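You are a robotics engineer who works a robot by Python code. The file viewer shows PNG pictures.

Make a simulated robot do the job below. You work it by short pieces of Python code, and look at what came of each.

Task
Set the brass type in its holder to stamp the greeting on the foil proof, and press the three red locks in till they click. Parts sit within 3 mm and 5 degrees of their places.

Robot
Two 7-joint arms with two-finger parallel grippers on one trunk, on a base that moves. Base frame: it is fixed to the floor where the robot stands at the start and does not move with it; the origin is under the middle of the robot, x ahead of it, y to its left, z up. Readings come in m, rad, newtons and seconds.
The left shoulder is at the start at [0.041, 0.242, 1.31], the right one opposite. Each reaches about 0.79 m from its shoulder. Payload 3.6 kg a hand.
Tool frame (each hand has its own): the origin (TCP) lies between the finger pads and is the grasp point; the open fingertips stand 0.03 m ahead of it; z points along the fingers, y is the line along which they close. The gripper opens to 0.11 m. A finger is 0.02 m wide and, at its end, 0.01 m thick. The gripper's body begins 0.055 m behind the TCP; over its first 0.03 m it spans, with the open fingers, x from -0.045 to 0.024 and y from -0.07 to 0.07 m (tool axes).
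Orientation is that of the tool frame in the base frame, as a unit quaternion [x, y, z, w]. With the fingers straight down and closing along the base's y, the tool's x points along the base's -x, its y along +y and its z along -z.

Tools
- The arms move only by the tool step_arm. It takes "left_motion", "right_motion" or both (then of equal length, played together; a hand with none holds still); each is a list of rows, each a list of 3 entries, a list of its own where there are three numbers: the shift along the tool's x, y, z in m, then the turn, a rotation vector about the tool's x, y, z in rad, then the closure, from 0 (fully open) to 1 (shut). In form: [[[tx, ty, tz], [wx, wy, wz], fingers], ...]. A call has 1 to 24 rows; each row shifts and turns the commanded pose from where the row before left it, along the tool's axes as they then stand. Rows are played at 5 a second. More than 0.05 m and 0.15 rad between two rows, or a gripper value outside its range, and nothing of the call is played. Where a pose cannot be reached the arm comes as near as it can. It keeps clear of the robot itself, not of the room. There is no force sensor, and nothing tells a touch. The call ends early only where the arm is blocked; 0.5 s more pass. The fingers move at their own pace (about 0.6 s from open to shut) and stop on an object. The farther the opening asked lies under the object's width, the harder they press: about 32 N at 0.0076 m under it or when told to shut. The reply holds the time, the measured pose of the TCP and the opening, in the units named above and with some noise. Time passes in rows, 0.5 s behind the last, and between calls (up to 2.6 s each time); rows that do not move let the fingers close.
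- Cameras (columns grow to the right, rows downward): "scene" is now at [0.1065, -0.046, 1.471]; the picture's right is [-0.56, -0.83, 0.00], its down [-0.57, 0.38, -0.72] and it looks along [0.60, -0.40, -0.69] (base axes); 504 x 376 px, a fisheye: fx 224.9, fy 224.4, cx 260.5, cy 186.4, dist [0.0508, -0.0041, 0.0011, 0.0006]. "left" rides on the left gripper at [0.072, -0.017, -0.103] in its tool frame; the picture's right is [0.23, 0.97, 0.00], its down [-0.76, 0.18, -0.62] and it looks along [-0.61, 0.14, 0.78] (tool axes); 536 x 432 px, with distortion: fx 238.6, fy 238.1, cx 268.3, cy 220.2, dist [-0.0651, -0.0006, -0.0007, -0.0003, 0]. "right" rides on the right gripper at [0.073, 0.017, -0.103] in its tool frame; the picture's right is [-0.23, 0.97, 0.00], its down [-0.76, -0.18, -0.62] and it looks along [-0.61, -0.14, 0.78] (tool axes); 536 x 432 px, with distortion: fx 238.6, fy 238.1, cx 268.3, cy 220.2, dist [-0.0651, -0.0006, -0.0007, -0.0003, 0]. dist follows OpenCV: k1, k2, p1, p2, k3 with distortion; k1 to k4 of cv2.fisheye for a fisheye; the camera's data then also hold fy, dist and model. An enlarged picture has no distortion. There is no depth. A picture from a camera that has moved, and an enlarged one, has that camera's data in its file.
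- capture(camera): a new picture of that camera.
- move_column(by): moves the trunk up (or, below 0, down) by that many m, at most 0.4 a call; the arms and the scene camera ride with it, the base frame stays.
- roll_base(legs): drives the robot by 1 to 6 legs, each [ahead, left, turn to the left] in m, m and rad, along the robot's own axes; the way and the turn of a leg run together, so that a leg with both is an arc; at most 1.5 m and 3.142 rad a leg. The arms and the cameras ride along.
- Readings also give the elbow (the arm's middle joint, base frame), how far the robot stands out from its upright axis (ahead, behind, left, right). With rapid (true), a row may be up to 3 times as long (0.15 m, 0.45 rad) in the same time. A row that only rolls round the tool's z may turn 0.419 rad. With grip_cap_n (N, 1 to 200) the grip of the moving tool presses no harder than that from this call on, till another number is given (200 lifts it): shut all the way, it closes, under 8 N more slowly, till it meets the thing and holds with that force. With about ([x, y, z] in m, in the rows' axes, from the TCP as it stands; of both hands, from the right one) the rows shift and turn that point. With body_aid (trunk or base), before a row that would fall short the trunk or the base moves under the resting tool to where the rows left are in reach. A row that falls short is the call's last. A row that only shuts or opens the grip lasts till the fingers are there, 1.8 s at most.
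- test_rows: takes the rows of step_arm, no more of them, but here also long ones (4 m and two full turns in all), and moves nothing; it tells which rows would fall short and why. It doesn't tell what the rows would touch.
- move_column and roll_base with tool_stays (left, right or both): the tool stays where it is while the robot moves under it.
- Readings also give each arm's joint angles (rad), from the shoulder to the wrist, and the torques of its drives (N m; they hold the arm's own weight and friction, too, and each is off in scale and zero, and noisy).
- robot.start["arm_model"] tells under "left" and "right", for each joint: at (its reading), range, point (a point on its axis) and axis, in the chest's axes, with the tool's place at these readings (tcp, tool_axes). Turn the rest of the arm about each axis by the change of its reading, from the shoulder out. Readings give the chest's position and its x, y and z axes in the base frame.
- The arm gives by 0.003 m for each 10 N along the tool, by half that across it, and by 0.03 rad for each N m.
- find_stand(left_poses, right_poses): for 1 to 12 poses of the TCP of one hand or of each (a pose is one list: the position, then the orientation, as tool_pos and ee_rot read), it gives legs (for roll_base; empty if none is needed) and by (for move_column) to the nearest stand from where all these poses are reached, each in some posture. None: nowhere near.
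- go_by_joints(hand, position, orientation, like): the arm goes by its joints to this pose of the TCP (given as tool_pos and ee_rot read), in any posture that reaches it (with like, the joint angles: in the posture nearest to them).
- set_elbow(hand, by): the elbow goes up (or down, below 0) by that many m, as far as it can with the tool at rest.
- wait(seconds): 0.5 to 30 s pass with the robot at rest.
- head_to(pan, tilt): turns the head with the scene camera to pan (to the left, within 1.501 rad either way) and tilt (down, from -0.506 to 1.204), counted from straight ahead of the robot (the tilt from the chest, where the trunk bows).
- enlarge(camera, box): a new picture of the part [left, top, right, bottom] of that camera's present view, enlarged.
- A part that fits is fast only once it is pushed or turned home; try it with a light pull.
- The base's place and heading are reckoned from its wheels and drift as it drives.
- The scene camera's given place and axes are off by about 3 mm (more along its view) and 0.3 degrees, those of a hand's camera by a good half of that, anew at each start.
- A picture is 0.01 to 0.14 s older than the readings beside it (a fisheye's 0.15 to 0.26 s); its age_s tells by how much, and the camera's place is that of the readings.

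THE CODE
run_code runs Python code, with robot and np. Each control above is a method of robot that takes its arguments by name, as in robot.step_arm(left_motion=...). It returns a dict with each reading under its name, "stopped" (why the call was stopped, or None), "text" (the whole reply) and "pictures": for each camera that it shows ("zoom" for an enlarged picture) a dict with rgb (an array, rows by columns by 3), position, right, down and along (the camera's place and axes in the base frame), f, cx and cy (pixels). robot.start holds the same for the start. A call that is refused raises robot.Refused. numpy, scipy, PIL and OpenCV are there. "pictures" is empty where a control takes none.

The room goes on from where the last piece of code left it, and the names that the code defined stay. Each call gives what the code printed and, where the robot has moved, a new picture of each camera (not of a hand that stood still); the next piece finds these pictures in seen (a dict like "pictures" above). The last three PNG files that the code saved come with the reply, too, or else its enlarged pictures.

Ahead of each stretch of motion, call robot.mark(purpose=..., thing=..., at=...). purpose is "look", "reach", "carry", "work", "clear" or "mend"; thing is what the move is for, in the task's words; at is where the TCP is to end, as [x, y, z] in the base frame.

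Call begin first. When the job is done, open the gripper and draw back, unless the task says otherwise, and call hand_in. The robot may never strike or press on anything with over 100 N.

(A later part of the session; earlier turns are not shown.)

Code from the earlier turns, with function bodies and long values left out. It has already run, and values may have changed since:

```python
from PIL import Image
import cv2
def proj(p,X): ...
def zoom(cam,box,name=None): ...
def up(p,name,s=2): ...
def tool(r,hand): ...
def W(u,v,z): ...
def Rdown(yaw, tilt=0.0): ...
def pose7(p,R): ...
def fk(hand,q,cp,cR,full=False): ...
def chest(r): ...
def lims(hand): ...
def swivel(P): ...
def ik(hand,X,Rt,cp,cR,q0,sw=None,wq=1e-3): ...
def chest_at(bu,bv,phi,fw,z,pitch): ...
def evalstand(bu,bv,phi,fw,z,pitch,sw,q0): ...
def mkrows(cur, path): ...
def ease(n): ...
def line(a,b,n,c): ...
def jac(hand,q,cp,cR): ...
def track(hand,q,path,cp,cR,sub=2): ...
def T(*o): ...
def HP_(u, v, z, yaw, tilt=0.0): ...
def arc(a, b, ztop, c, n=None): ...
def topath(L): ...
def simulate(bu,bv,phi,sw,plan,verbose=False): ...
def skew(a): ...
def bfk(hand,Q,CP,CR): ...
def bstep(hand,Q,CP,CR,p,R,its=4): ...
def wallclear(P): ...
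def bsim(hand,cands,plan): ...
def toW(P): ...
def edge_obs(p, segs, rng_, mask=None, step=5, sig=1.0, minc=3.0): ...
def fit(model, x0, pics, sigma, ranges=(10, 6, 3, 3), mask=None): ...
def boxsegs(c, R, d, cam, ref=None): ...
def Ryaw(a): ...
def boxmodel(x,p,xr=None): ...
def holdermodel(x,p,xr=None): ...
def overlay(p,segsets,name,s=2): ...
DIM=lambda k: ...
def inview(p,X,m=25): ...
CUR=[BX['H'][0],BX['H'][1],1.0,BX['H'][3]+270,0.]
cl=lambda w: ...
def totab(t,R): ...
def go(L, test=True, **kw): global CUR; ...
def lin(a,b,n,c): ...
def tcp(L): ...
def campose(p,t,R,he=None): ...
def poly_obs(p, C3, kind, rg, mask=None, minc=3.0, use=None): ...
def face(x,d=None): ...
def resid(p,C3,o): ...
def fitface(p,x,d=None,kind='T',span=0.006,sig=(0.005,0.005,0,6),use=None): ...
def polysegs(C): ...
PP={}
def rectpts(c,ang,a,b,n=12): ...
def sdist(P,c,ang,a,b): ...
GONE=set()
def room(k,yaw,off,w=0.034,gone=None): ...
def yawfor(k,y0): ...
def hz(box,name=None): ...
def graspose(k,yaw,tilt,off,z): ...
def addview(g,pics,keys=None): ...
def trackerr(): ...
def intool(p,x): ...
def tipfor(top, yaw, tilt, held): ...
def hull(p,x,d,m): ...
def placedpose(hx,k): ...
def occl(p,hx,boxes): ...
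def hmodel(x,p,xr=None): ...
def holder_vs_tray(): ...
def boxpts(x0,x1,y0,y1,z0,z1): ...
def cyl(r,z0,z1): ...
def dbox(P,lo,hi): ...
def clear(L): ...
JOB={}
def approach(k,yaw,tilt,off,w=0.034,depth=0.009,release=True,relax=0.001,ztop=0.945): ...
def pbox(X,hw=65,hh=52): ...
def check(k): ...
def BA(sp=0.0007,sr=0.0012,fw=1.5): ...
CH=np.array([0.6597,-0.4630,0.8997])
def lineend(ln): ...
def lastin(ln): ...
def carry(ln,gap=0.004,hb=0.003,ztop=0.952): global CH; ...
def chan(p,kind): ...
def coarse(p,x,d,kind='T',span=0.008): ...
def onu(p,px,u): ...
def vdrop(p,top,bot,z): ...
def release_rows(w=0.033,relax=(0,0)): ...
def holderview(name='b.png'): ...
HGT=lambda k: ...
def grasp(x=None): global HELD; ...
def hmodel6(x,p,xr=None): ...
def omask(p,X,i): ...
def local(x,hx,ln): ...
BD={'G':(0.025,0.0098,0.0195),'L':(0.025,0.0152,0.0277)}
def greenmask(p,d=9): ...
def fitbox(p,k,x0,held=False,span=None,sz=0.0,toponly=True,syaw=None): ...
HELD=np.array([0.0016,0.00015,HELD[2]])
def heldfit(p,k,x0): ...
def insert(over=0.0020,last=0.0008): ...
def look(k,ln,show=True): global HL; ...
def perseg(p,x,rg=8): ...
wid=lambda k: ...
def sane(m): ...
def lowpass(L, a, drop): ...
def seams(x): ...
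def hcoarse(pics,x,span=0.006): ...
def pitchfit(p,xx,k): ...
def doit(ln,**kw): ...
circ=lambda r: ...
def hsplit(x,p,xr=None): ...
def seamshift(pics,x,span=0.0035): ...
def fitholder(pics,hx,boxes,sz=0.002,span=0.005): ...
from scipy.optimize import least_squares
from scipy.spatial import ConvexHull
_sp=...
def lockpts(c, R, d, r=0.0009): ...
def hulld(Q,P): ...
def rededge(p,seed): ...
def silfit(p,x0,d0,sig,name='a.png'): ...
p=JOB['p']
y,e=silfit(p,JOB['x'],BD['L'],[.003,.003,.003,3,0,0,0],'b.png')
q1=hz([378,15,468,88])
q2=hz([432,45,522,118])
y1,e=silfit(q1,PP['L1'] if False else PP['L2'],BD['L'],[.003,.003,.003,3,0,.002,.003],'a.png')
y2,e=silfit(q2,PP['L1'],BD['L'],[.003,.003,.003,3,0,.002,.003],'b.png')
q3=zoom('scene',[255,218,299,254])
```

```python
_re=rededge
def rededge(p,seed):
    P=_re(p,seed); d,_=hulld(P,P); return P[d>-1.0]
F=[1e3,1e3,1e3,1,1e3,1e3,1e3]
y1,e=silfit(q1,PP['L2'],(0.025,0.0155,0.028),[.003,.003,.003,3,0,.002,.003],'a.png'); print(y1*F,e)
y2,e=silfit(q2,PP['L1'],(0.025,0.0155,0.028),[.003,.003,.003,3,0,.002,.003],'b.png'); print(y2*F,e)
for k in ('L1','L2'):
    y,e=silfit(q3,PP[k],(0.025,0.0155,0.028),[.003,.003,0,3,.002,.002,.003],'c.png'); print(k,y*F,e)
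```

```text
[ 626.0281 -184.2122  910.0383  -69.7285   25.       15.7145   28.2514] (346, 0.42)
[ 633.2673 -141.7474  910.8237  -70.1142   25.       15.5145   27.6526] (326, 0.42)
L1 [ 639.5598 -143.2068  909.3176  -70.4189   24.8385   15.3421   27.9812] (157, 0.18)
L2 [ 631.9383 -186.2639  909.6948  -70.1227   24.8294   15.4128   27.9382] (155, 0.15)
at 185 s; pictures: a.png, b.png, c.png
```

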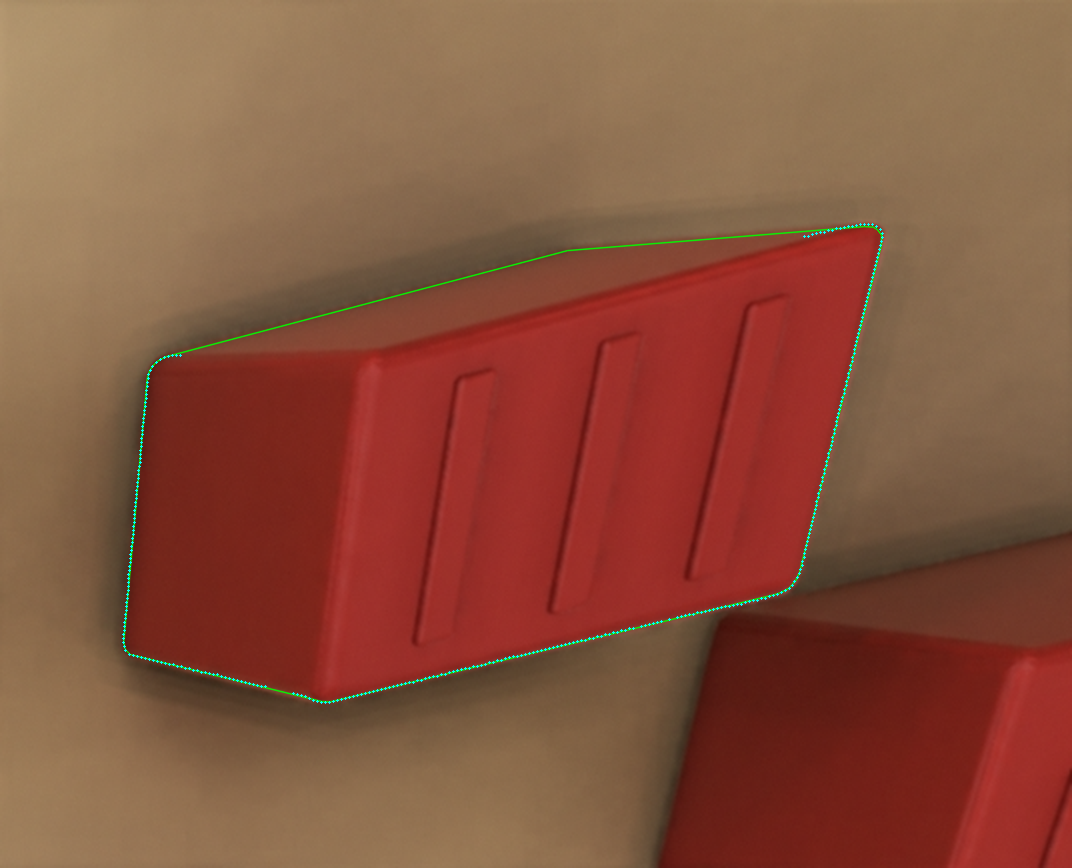

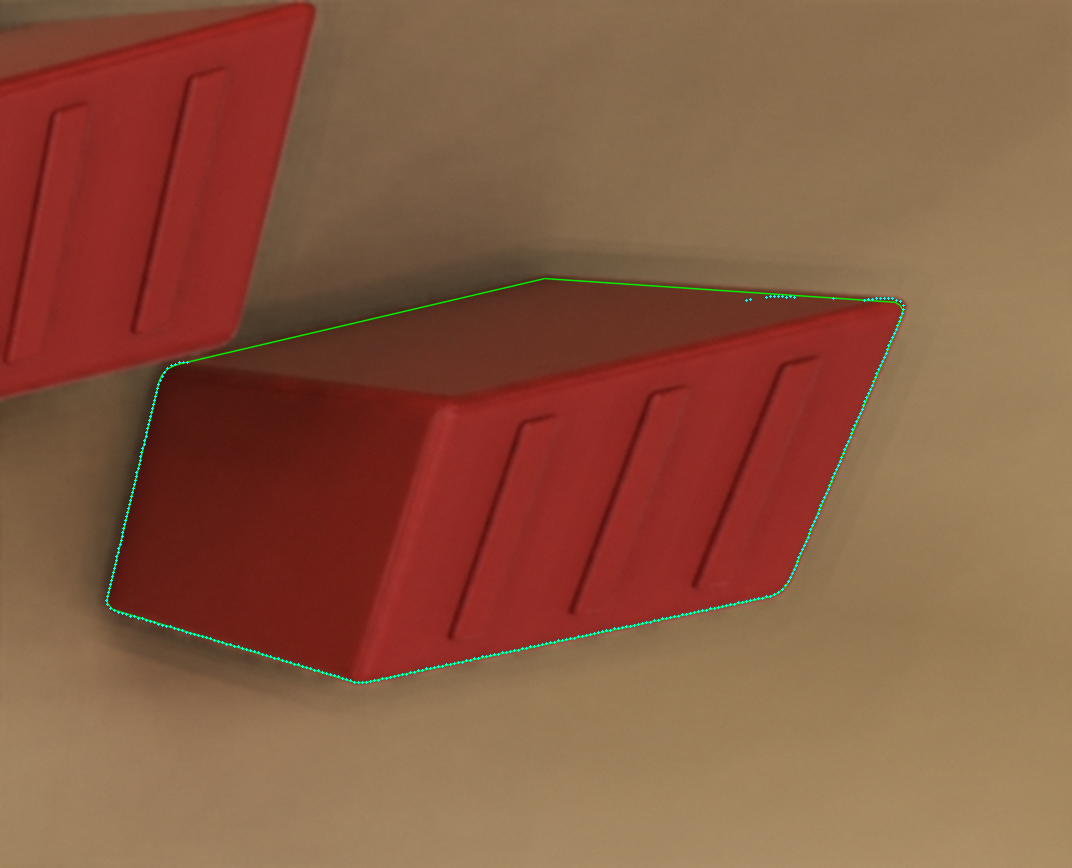

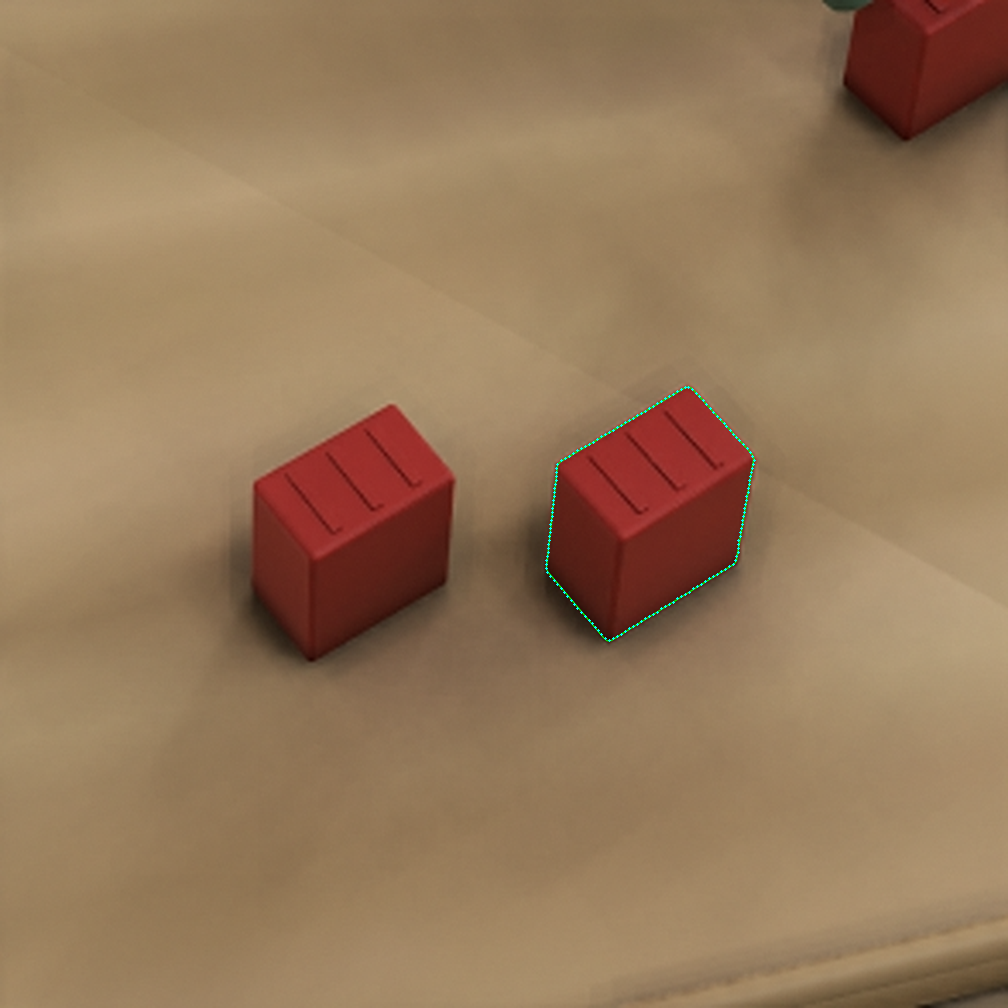

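```python
LD=(0.025,0.0154,0.028); BD['L']=LD
_HGT,_wid=HGT,wid
HGT=lambda k:0.028 if k[0]=='L' else _HGT(k)
wid=lambda k:0.0154 if k[0]=='L' else _wid(k)
def rededge(p,seed,thr=12):
    I=p['rgb'].astype(np.float32); s=3
    f=cv2.resize(cv2.GaussianBlur(I[...,0]-2.0*I[...,1],(0,0),0.8),None,fx=s,fy=s,interpolation=cv2.INTER_CUBIC)
    m=cv2.morphologyEx((f>thr).astype(np.uint8),cv2.MORPH_CLOSE,np.ones((7,7)))
    cs,_=cv2.findContours(m,cv2.RETR_EXTERNAL,cv2.CHAIN_APPROX_NONE)
    sd=tuple(float(v) for v in (seed+0.5)*s-0.5); c=max(cs,key=lambda c:cv2.pointPolygonTest(c,sd,True))
    P=(c[::6,0]+0.5)/s-0.5; d,_=hulld(P,P); P=P[d>-1.2]; q=np.round(P).astype(int)
    h,w=I.shape[:2]; ok=(q[:,0]>2)&(q[:,1]>2)&(q[:,0]<w-3)&(q[:,1]<h-3); return P[ok]
y,e=silfit(JOB['p'],JOB['x'],LD,[.003,.003,.002,3,0,0,0],'a.png'); print(y*F,e)
y,e=silfit(JOB['p'],np.r_[JOB['x'][:2],0.9094,JOB['x'][3]],LD,[.003,.003,0,3,0,0,0],'b.png'); print(y*F,e)
```

```text
[ 704.6989 -261.0282  908.9618  -68.4364   25.       15.4      28.    ] (240, 0.95)
[ 704.4974 -261.0458  909.4     -68.49     25.       15.4      28.    ] (240, 0.99)
at 185 s; pictures: a.png, b.png
```

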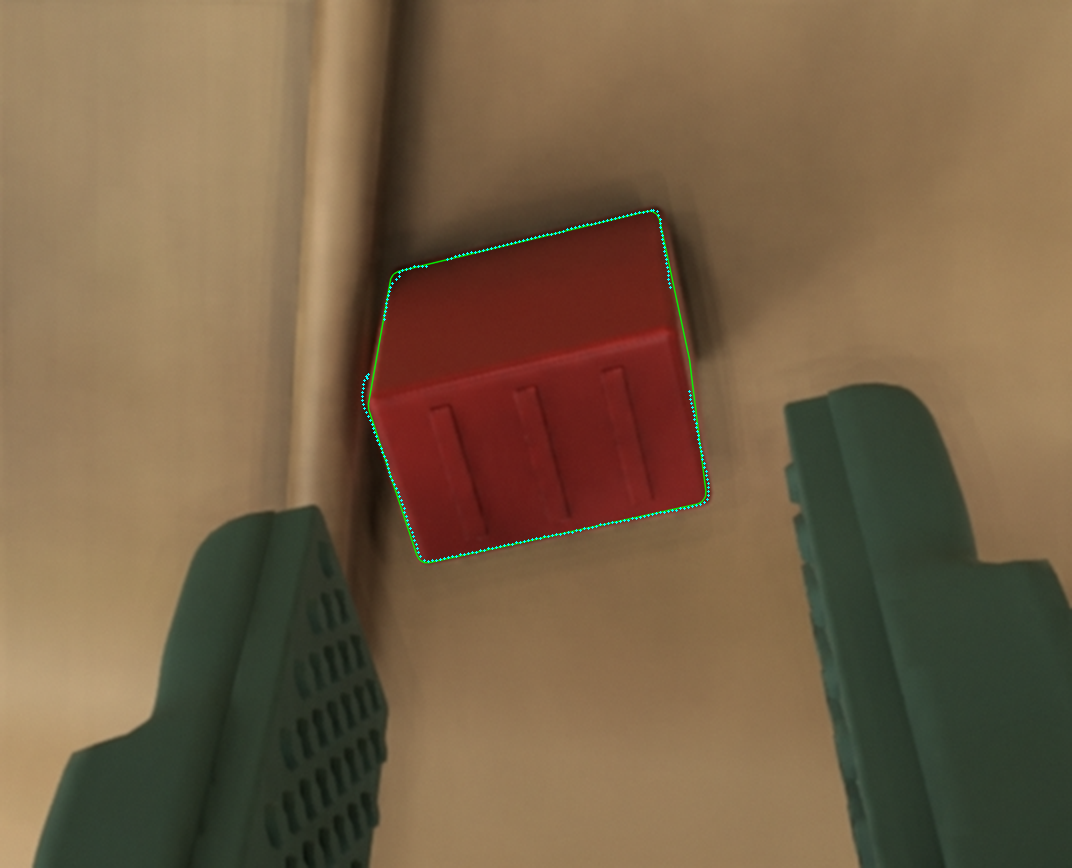

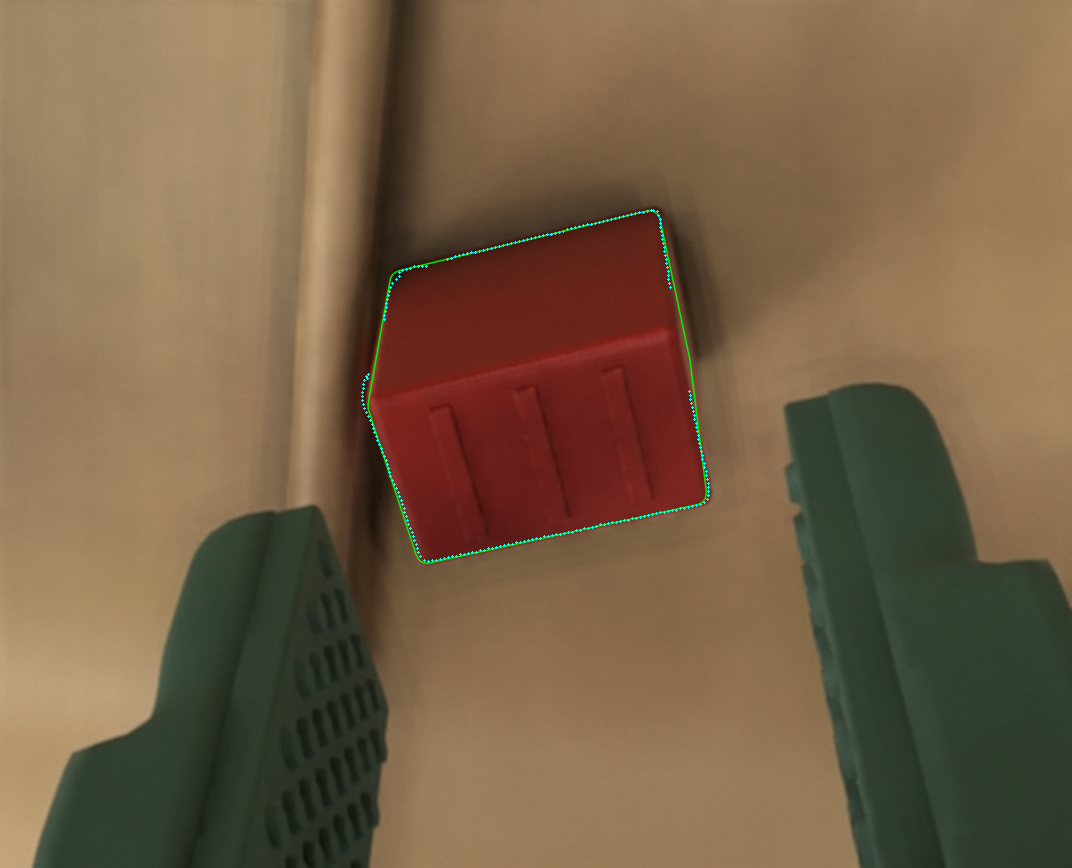

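```python
CG=cl(0.016)
def grasplock(x):
    global HELD
    k=JOB['k']; PP[k]=np.array(x[:4]); err=trackerr(); w=JOB['w']
    g=np.array(graspose(k,yawfor(k,JOB['yaw']),0,JOB['off'],x[2]-JOB['depth'])); g[:3]-=err[:3]*0.5
    robot.mark(purpose='reach',thing='red lock',at=tcp(g))
    mid=g.copy(); mid[2]=max(x[2]+0.005,(CUR[2]+x[2])/2); low=g.copy(); low[2]+=0.005
    r=go([tuple(mid)+(cl(w),),tuple(low)+(cl(w),),tuple(g)+(cl(w),),tuple(g)+(cl(w),),tuple(g)+(CG,)])
    p=hz([205,115,335,220]); JOB['pg']=p
    x0=np.r_[x[:2],0.9094,totab(*p['tool'])[3]-270]
    y,e=silfit(p,x0,LD,[.003,.003,.002,2,0,0,0],'b.png'); print('free z',y*F,e,intool(p,y)*1e3,'yaw in hand',y[3]-x0[3])
    y,e=silfit(p,x0,LD,[.003,.003,0,2,0,0,0],'c.png'); HELD=intool(p,y); print('on tray',y*F,e,HELD*1e3,'yaw in hand',y[3]-x0[3])
    GONE.add(k); JOB['last']='red lock'
JOB['depth']=0.010
grasplock(np.r_[0.7046,-0.2610,0.9092,-68.5])
```

```text
t=186.5 at [  0.7086  -0.2601   0.899  201.5      0.    ] err mm [ 1.3 -0.2  0.3] deg [-0.83  0.22  0.13] w 0.0247 q [1.702, 1.269, -1.869, 1.99, 1.899, -1.546, 1.175]
free z [ 705.776  -262.2012  909.4937 -429.1432   25.       15.4      28.    ] (261, 1.04) [ 4.4568 -0.3315 19.7901] yaw in hand 0.1868220598810808
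on tray [ 705.8243 -262.1919  909.4    -429.1421   25.       15.4      28.    ] (261, 1.03) [ 4.4087 -0.3396 19.884 ] yaw in hand 0.18793957045710386
at 187 s; pictures: scene, right, b.png, c.png
```

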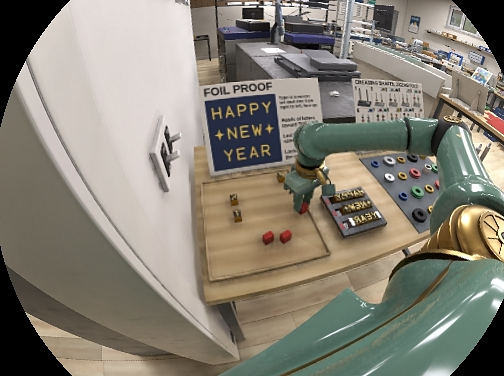

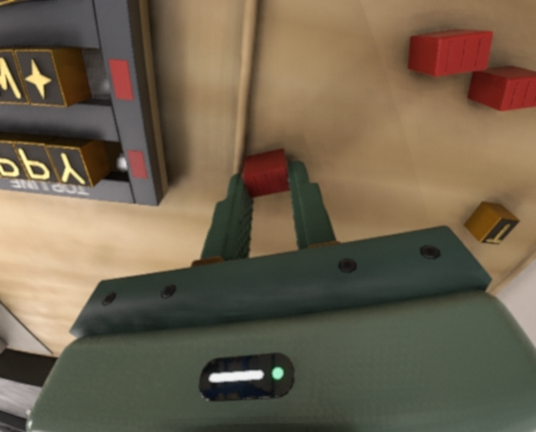

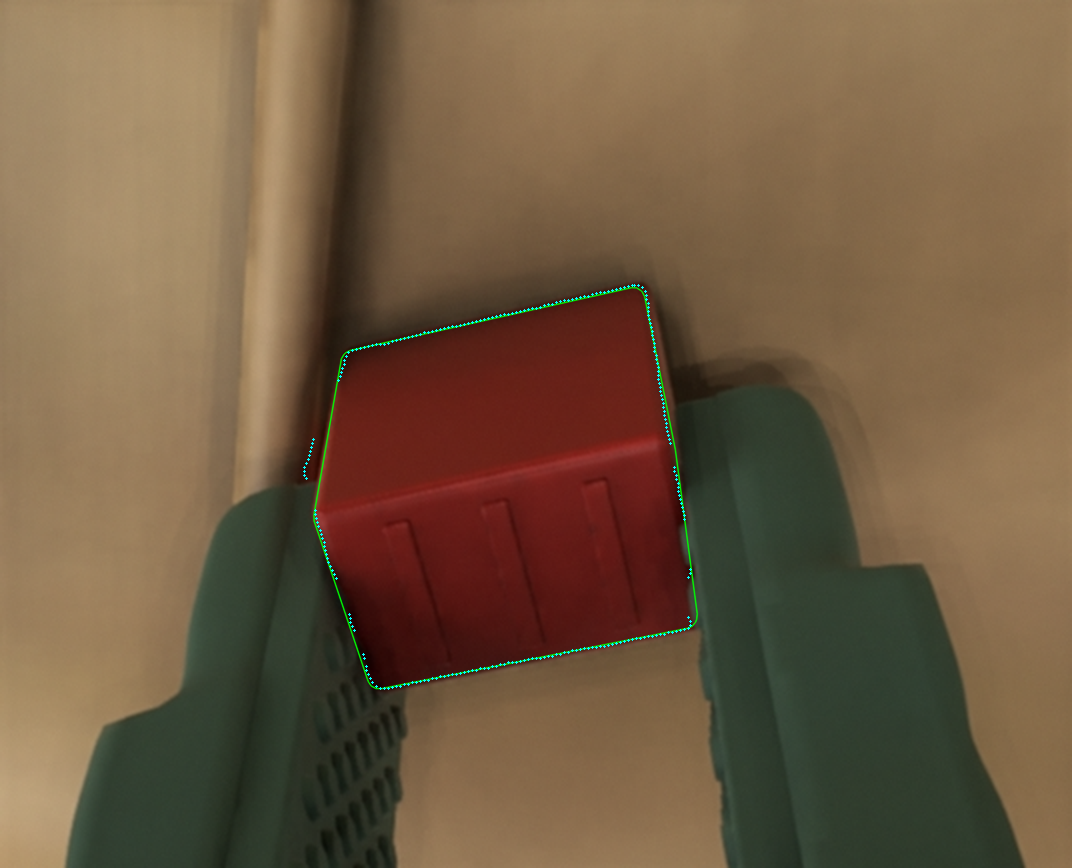

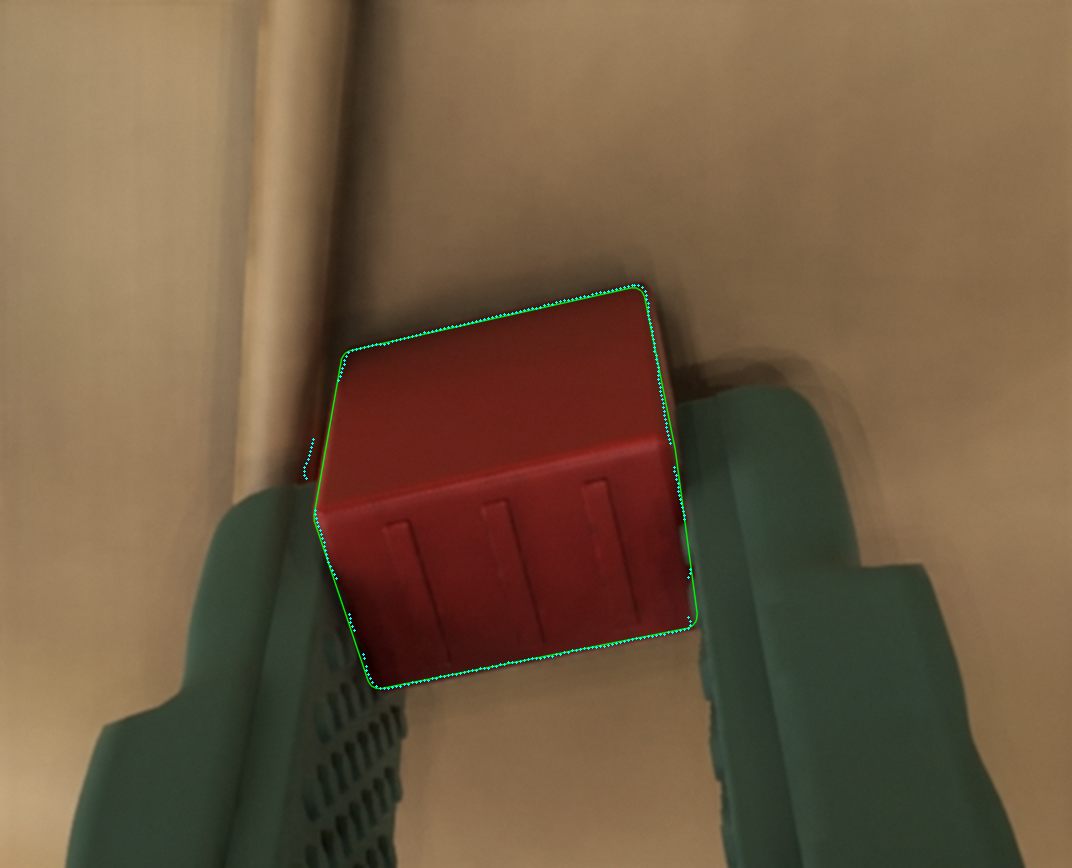

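```python
HELD[1]=0.0001
def carrylock(ln,gap=0.0035,hb=0.004,ztop=0.958):
    global CH
    k=JOB['k']; JOB['ln']=ln; s=lineend(ln)+wid(k)/2+gap
    b=tipfor([CH[0]+(1-ln)*0.046,CH[1]+s,CH[2]+hb+HGT(k)],270,0,HELD)
    L=arc(CUR,b,max(ztop,b[2]+0.026),CG); cz=np.min([clear(l) for l in L],0); assert cz.min()>=10,cz
    robot.mark(purpose='carry',thing='red lock',at=tcp(b)); go(L)
    m=look(k,ln); d=np.array([-m['du'],s-m['s'],hb-m['hb']]); print('  CH error',np.round(d*1e3,1)); CH=CH+0.6*d
    return m
print(CH,lineend(0))
m=carrylock(0,gap=0.004)
holderview('c.png')
```

```text
[ 0.6615 -0.4654  0.9   ] 0.1001
t=189.7 at [  0.7076  -0.3492   0.9219 270.       0.    ] err mm [-0.7  1.1 -0.5] deg [-0.61  0.05 -0.25] w 0.0247 q [1.651, 1.508, -1.738, 1.97, 1.979, -1.646, -0.251]
piece as gripped slip [-0. -0.  0.] holder [ 0.6604 -0.4044  0.8996  0.041 ] (225, 0.1, np.float64(-0.05), 283)
  before it: Y2 across -0.06 along 89.55 (noted 90.10) yaw -0.1 (40, 0.26, 44)
  across 0.46 along 110.17 (aim 107.80) bottom above rails 3.96 yaw -0.65 torques [8.54, 0.22, 6.46, 0.1, -0.01, -0.1, 0.02]
  CH error [-0.5  1.6  0. ]
at 190 s; pictures: scene, right, b.png, a.png, c.png
```

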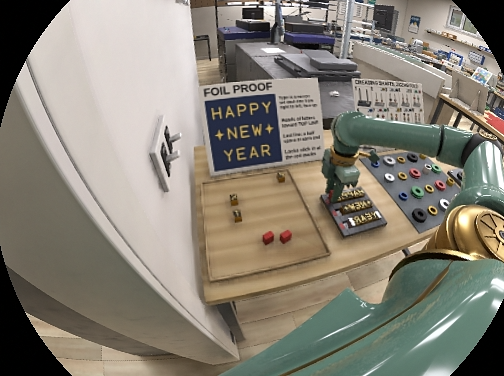

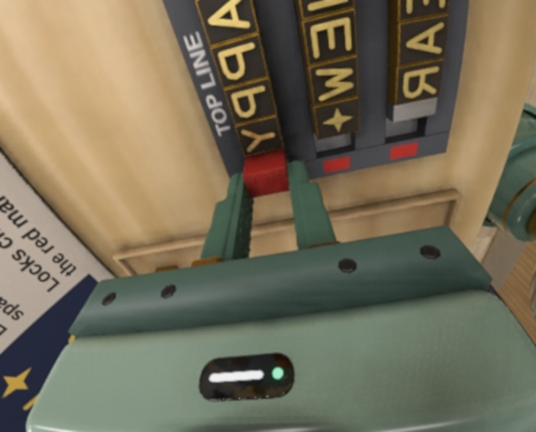

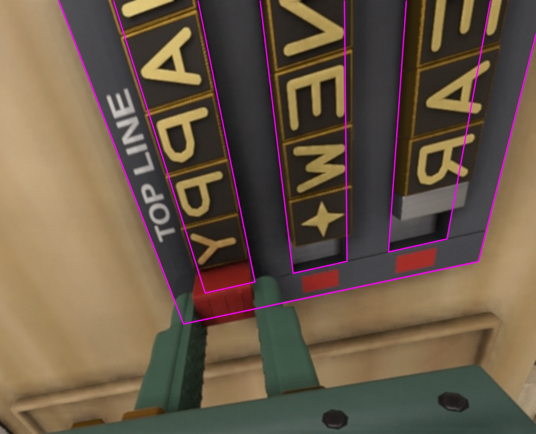

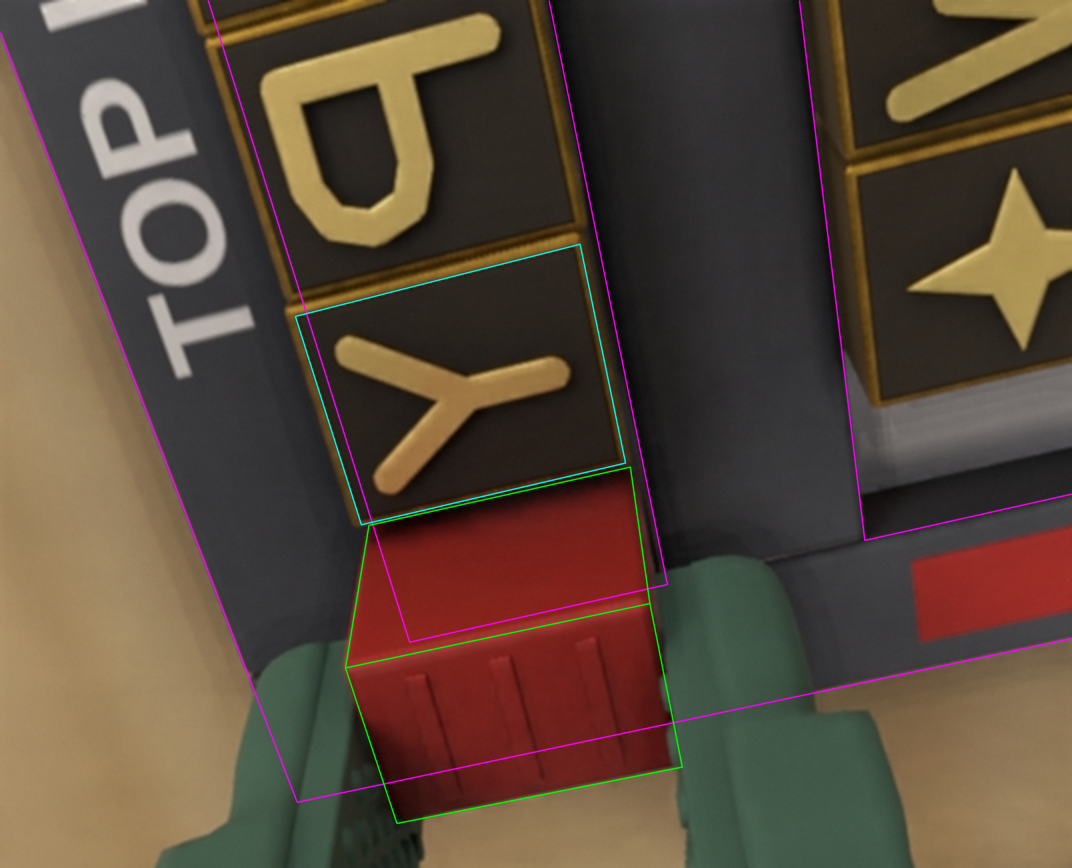

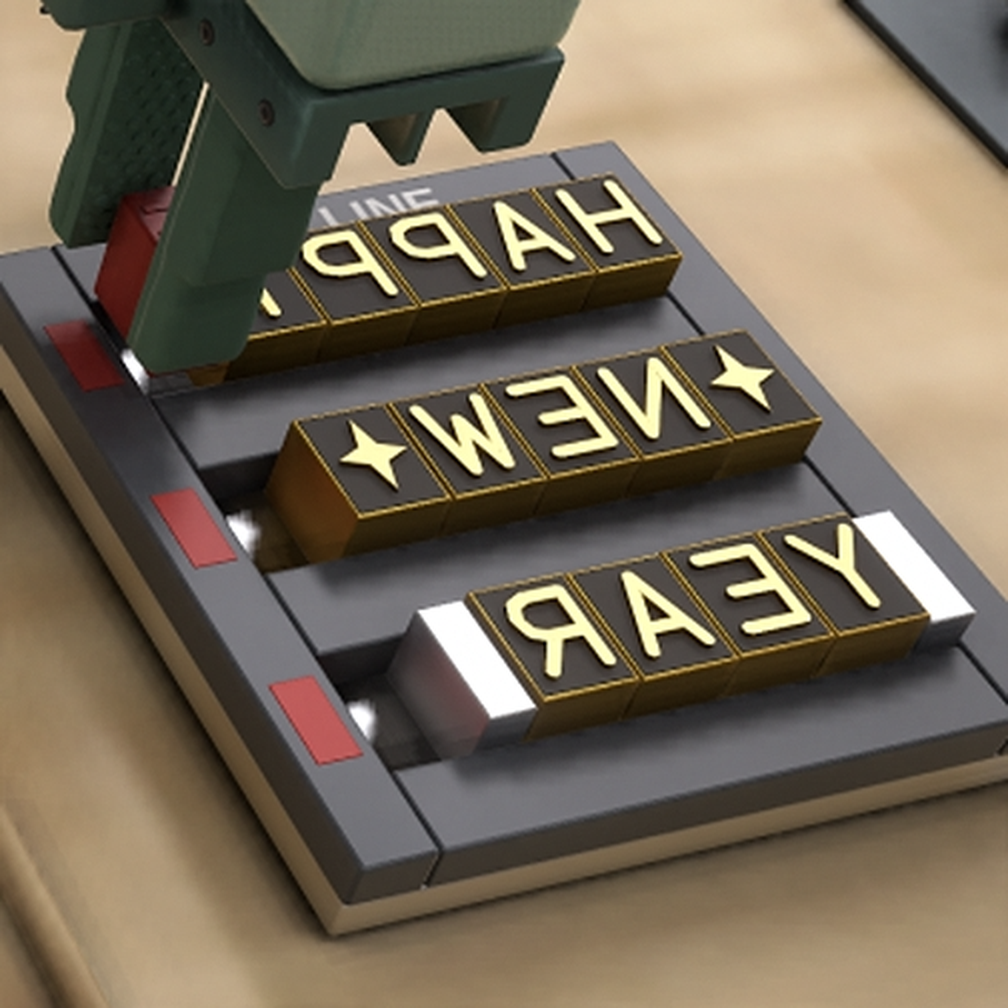

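```python
def enter(ds,hb1=-0.0045):
    m=JOB['m']; a=np.array(CUR); dy=-np.clip(m['dy'],-2,2)
    at=lambda d,hb:tuple(a+[-m['du'],d,hb-m['hb'],dy,0])+(CG,)
    L=[at(ds,0.0025),at(ds,0.0012),at(ds,-0.0015),at(ds+0.0002,hb1)]
    robot.mark(purpose='carry',thing='red lock',at=tcp(L[-1])); go(L)
    return look(JOB['k'],JOB['ln'])
m=enter(-0.0029)
holderview('c.png')
```

```text
t=190.8 at [  0.7072  -0.3519   0.9134 270.6524   0.    ] err mm [-0.9  1.3  0.2] deg [-0.69  0.14 -0.18] w 0.0247 q [1.634, 1.51, -1.745, 1.962, 1.958, -1.614, -0.281]
piece as gripped slip [0. 0. 0.] holder [ 0.6599 -0.405   0.8984  0.1615] (213, 0.11, np.float64(0.05), 244)
  before it: Y2 across -0.13 along 89.40 (noted 90.10) yaw 0.1 (40, 0.17, 50)
  across 0.52 along 108.19 (aim 107.80) bottom above rails -2.65 yaw -0.20 torques [6.63, 1.91, 5.24, -0.06, -0.45, -0.36, -0.08]
at 191 s; pictures: scene, right, b.png, a.png, c.png
```

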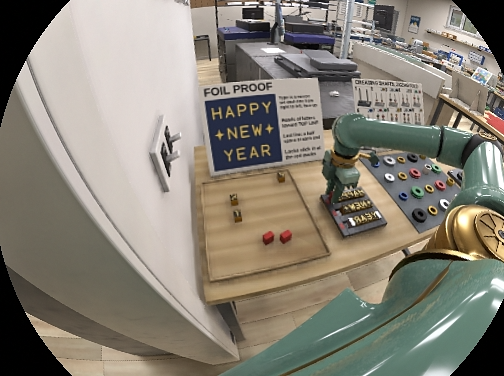

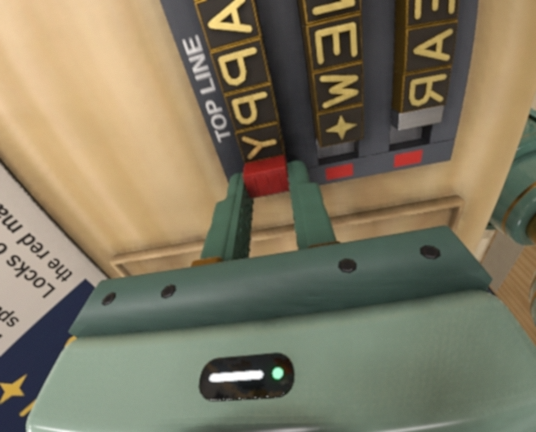

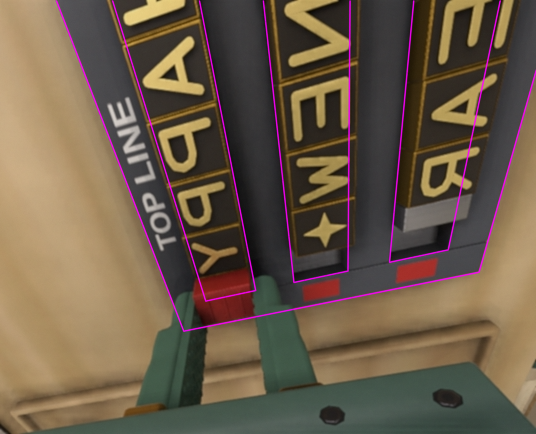

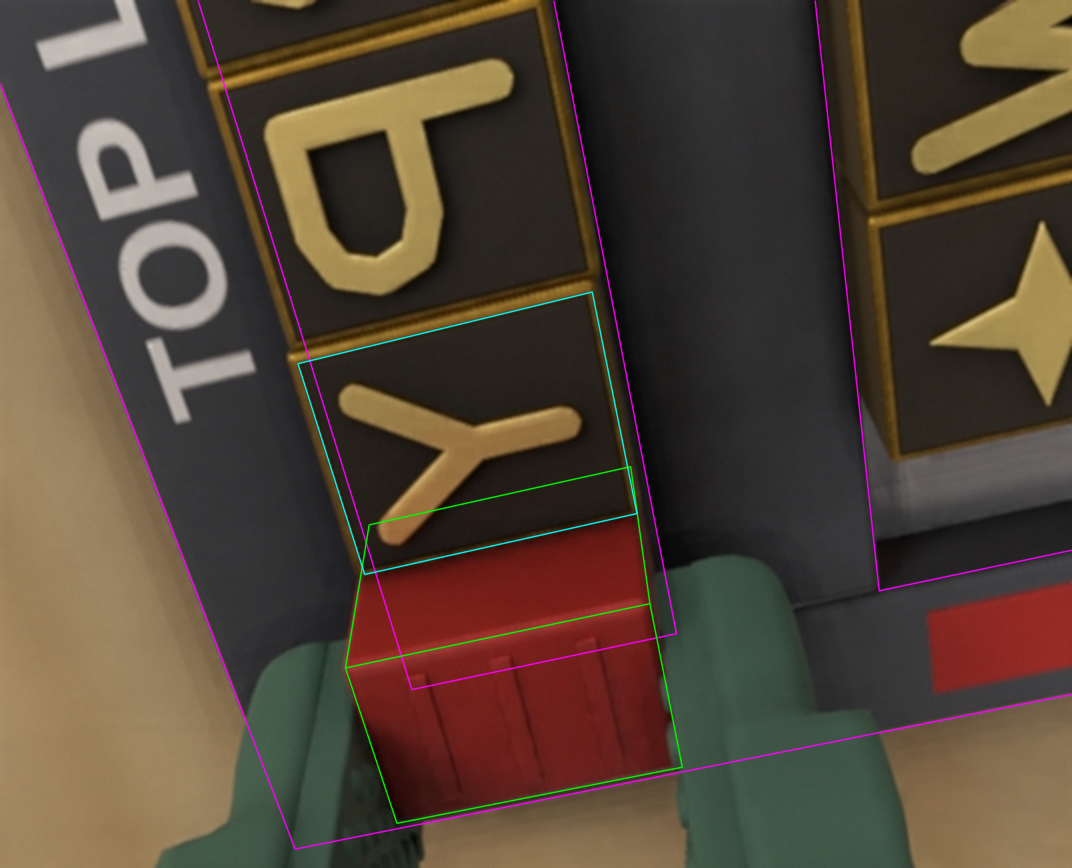

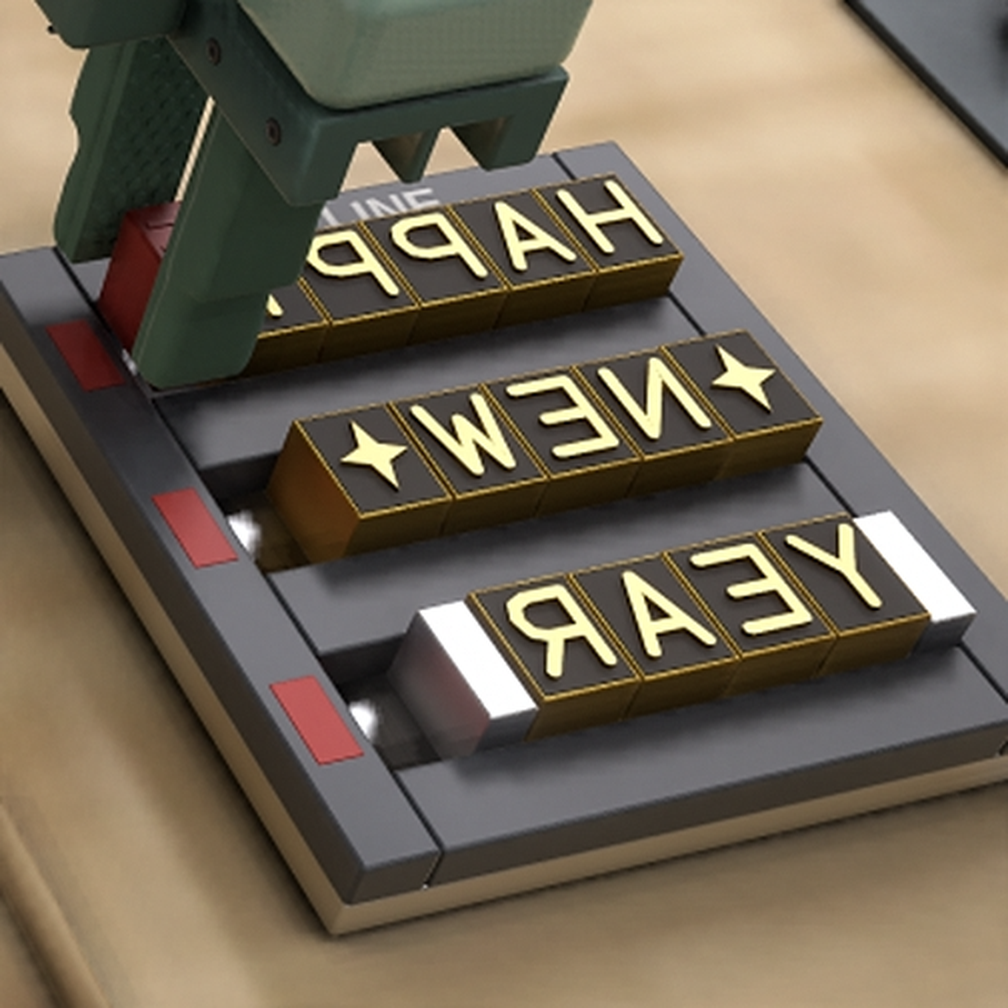

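```python
def down(dzs,c=None,purpose='work',**kw):
    a=np.array(CUR); L=[tuple(a+[0,0,-d,0,0])+(CG if c is None else c,) for d in np.cumsum(dzs)]
    robot.mark(purpose=purpose,thing='red lock',at=tcp(L[-1])); return go(L,**kw)
Z0=CUR[2]
r=down([0.0035,0.003,0.0025,0.002,0.0015])
m=look('L3',0); holderview('c.png'); print(r['text'][:600])
```

```text
t=191.8 at [  0.7072  -0.3519   0.9009 270.6524   0.    ] err mm [-1.3  3.2  4. ] deg [-0.6   0.25  0.05] w 0.0247 q [1.613, 1.503, -1.752, 1.955, 1.93, -1.576, -0.293]
piece as gripped slip [ 0. -0.  0.] holder [ 0.6599 -0.4041  0.8985  0.1596] (229, 0.09, np.float64(0.05), 203)
  before it: Y2 across 0.16 along 89.12 (noted 90.10) yaw 0.1 (40, 0.25, 48)
  across -0.02 along 109.09 (aim 107.80) bottom above rails -11.53 yaw -0.11 torques [2.81, 2.82, 2.11, -1.1, -0.58, -0.63, -0.07]
clock: 191.8
left_tool_pos: [0.4175, 0.3563, 0.9993]
left_ee_rot: [-0.059, 0.998, 0.0, -0.001]
left_grip_width: 0.11
left_joint angles: [0.88, 1.826, -0.935, 2.349, 2.056, -1.58, 1.052]
left_joint torques: [3.72, 7.37, 5.52, -0.5, -0.02, -0.07, -0.04]
left_elbow: [0.1595, 0.4536, 1.2589]
right_tool_pos: [0.6103, -0.4974, 0.9349]
right_ee_rot: [-0.624, 0.782, 0.001, 0.002]
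right_grip_width: 0.0247
right_joint angles: [1.613, 1.503, -1.752, 1.955, 1.93, -1.576, -0.293]
right_joint torques: [2.81, 2.82, 2.11, -1.1, -0.58, -0.63, -0.07]
right_elbow: [0.3649, -0.6311, 1.1971]
right joints allow a t
at 192 s; pictures: scene, right, b.png, a.png, c.png
```

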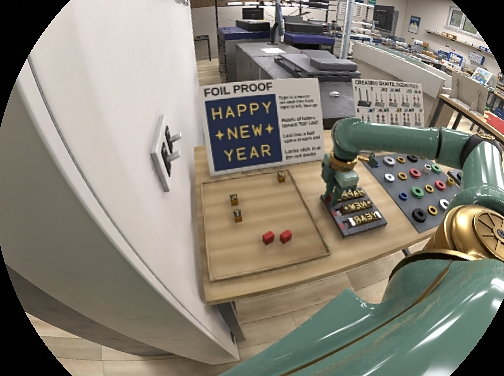

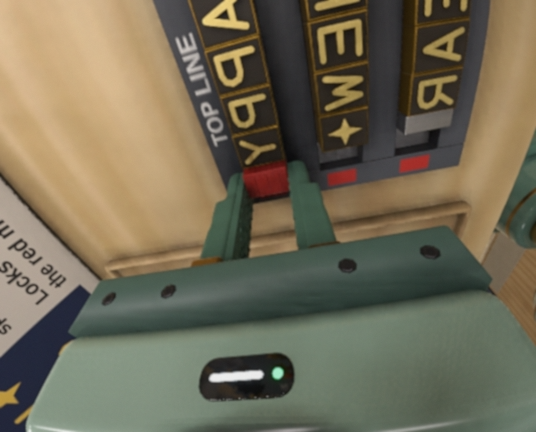

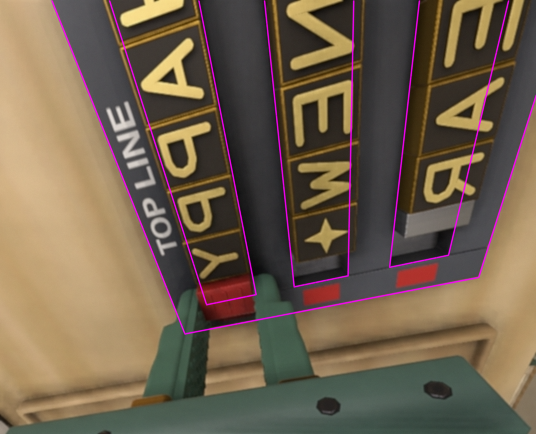

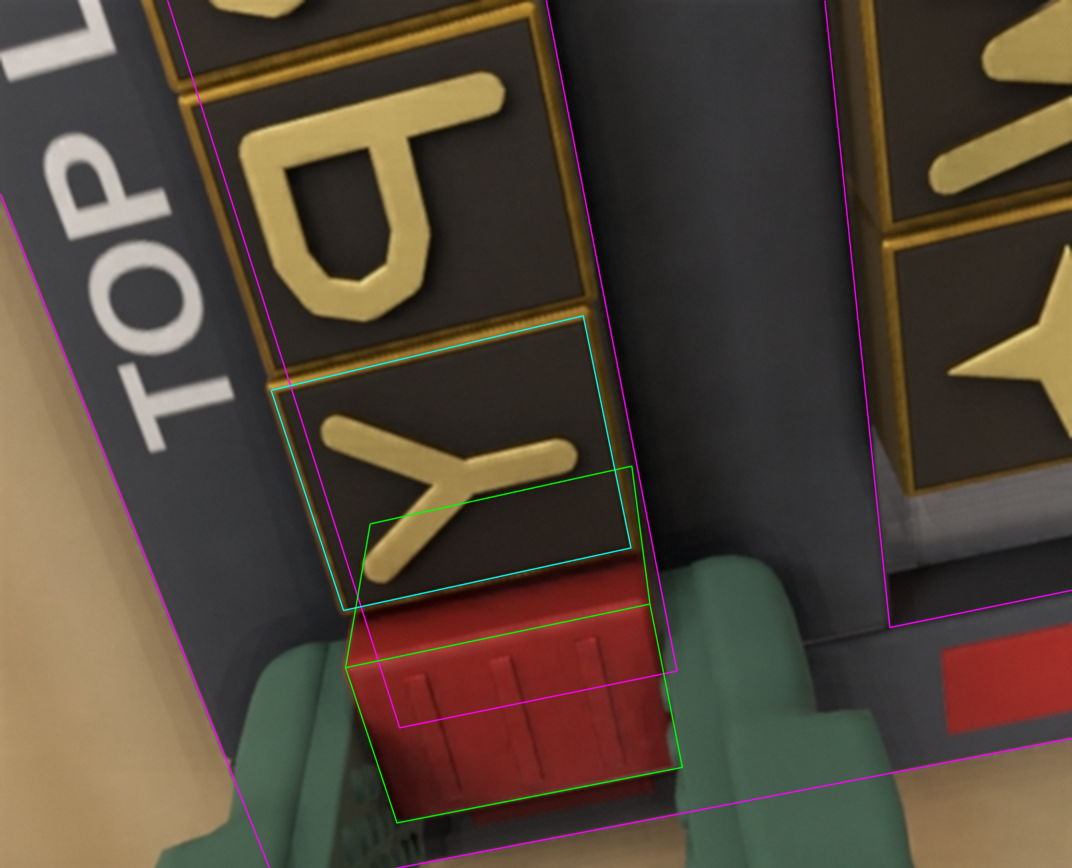

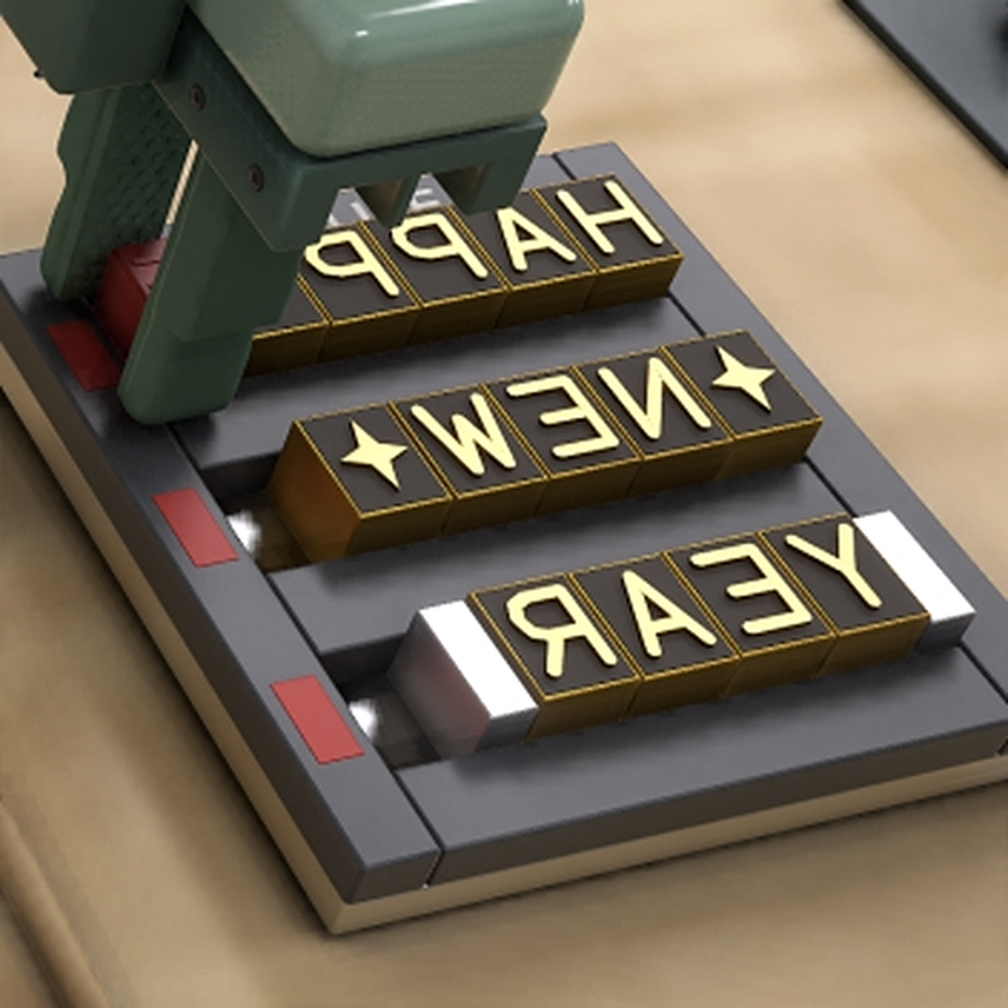

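```python
r=down([0.002,0.002])
m=look('L3',0); holderview('c.png')
```

```text
t=192.4 at [  0.7072  -0.3519   0.8969 270.6524   0.    ] err mm [-1.3  3.1  8. ] deg [-0.69  0.09  0.07] w 0.0247 q [1.609, 1.501, -1.751, 1.951, 1.93, -1.574, -0.295]
piece as gripped slip [-0. -0. -0.] holder [ 0.6598 -0.4041  0.8987  0.0987] (229, 0.14, np.float64(0.05), 210)
  before it: Y2 across 0.21 along 89.10 (noted 90.10) yaw 0.1 (40, 0.26, 50)
  across 0.00 along 109.13 (aim 107.80) bottom above rails -11.65 yaw -0.14 torques [0.27, 0.9, -0.15, -1.11, -0.6, -0.2, -0.08]
at 192 s; pictures: scene, b.png, a.png, c.png
```

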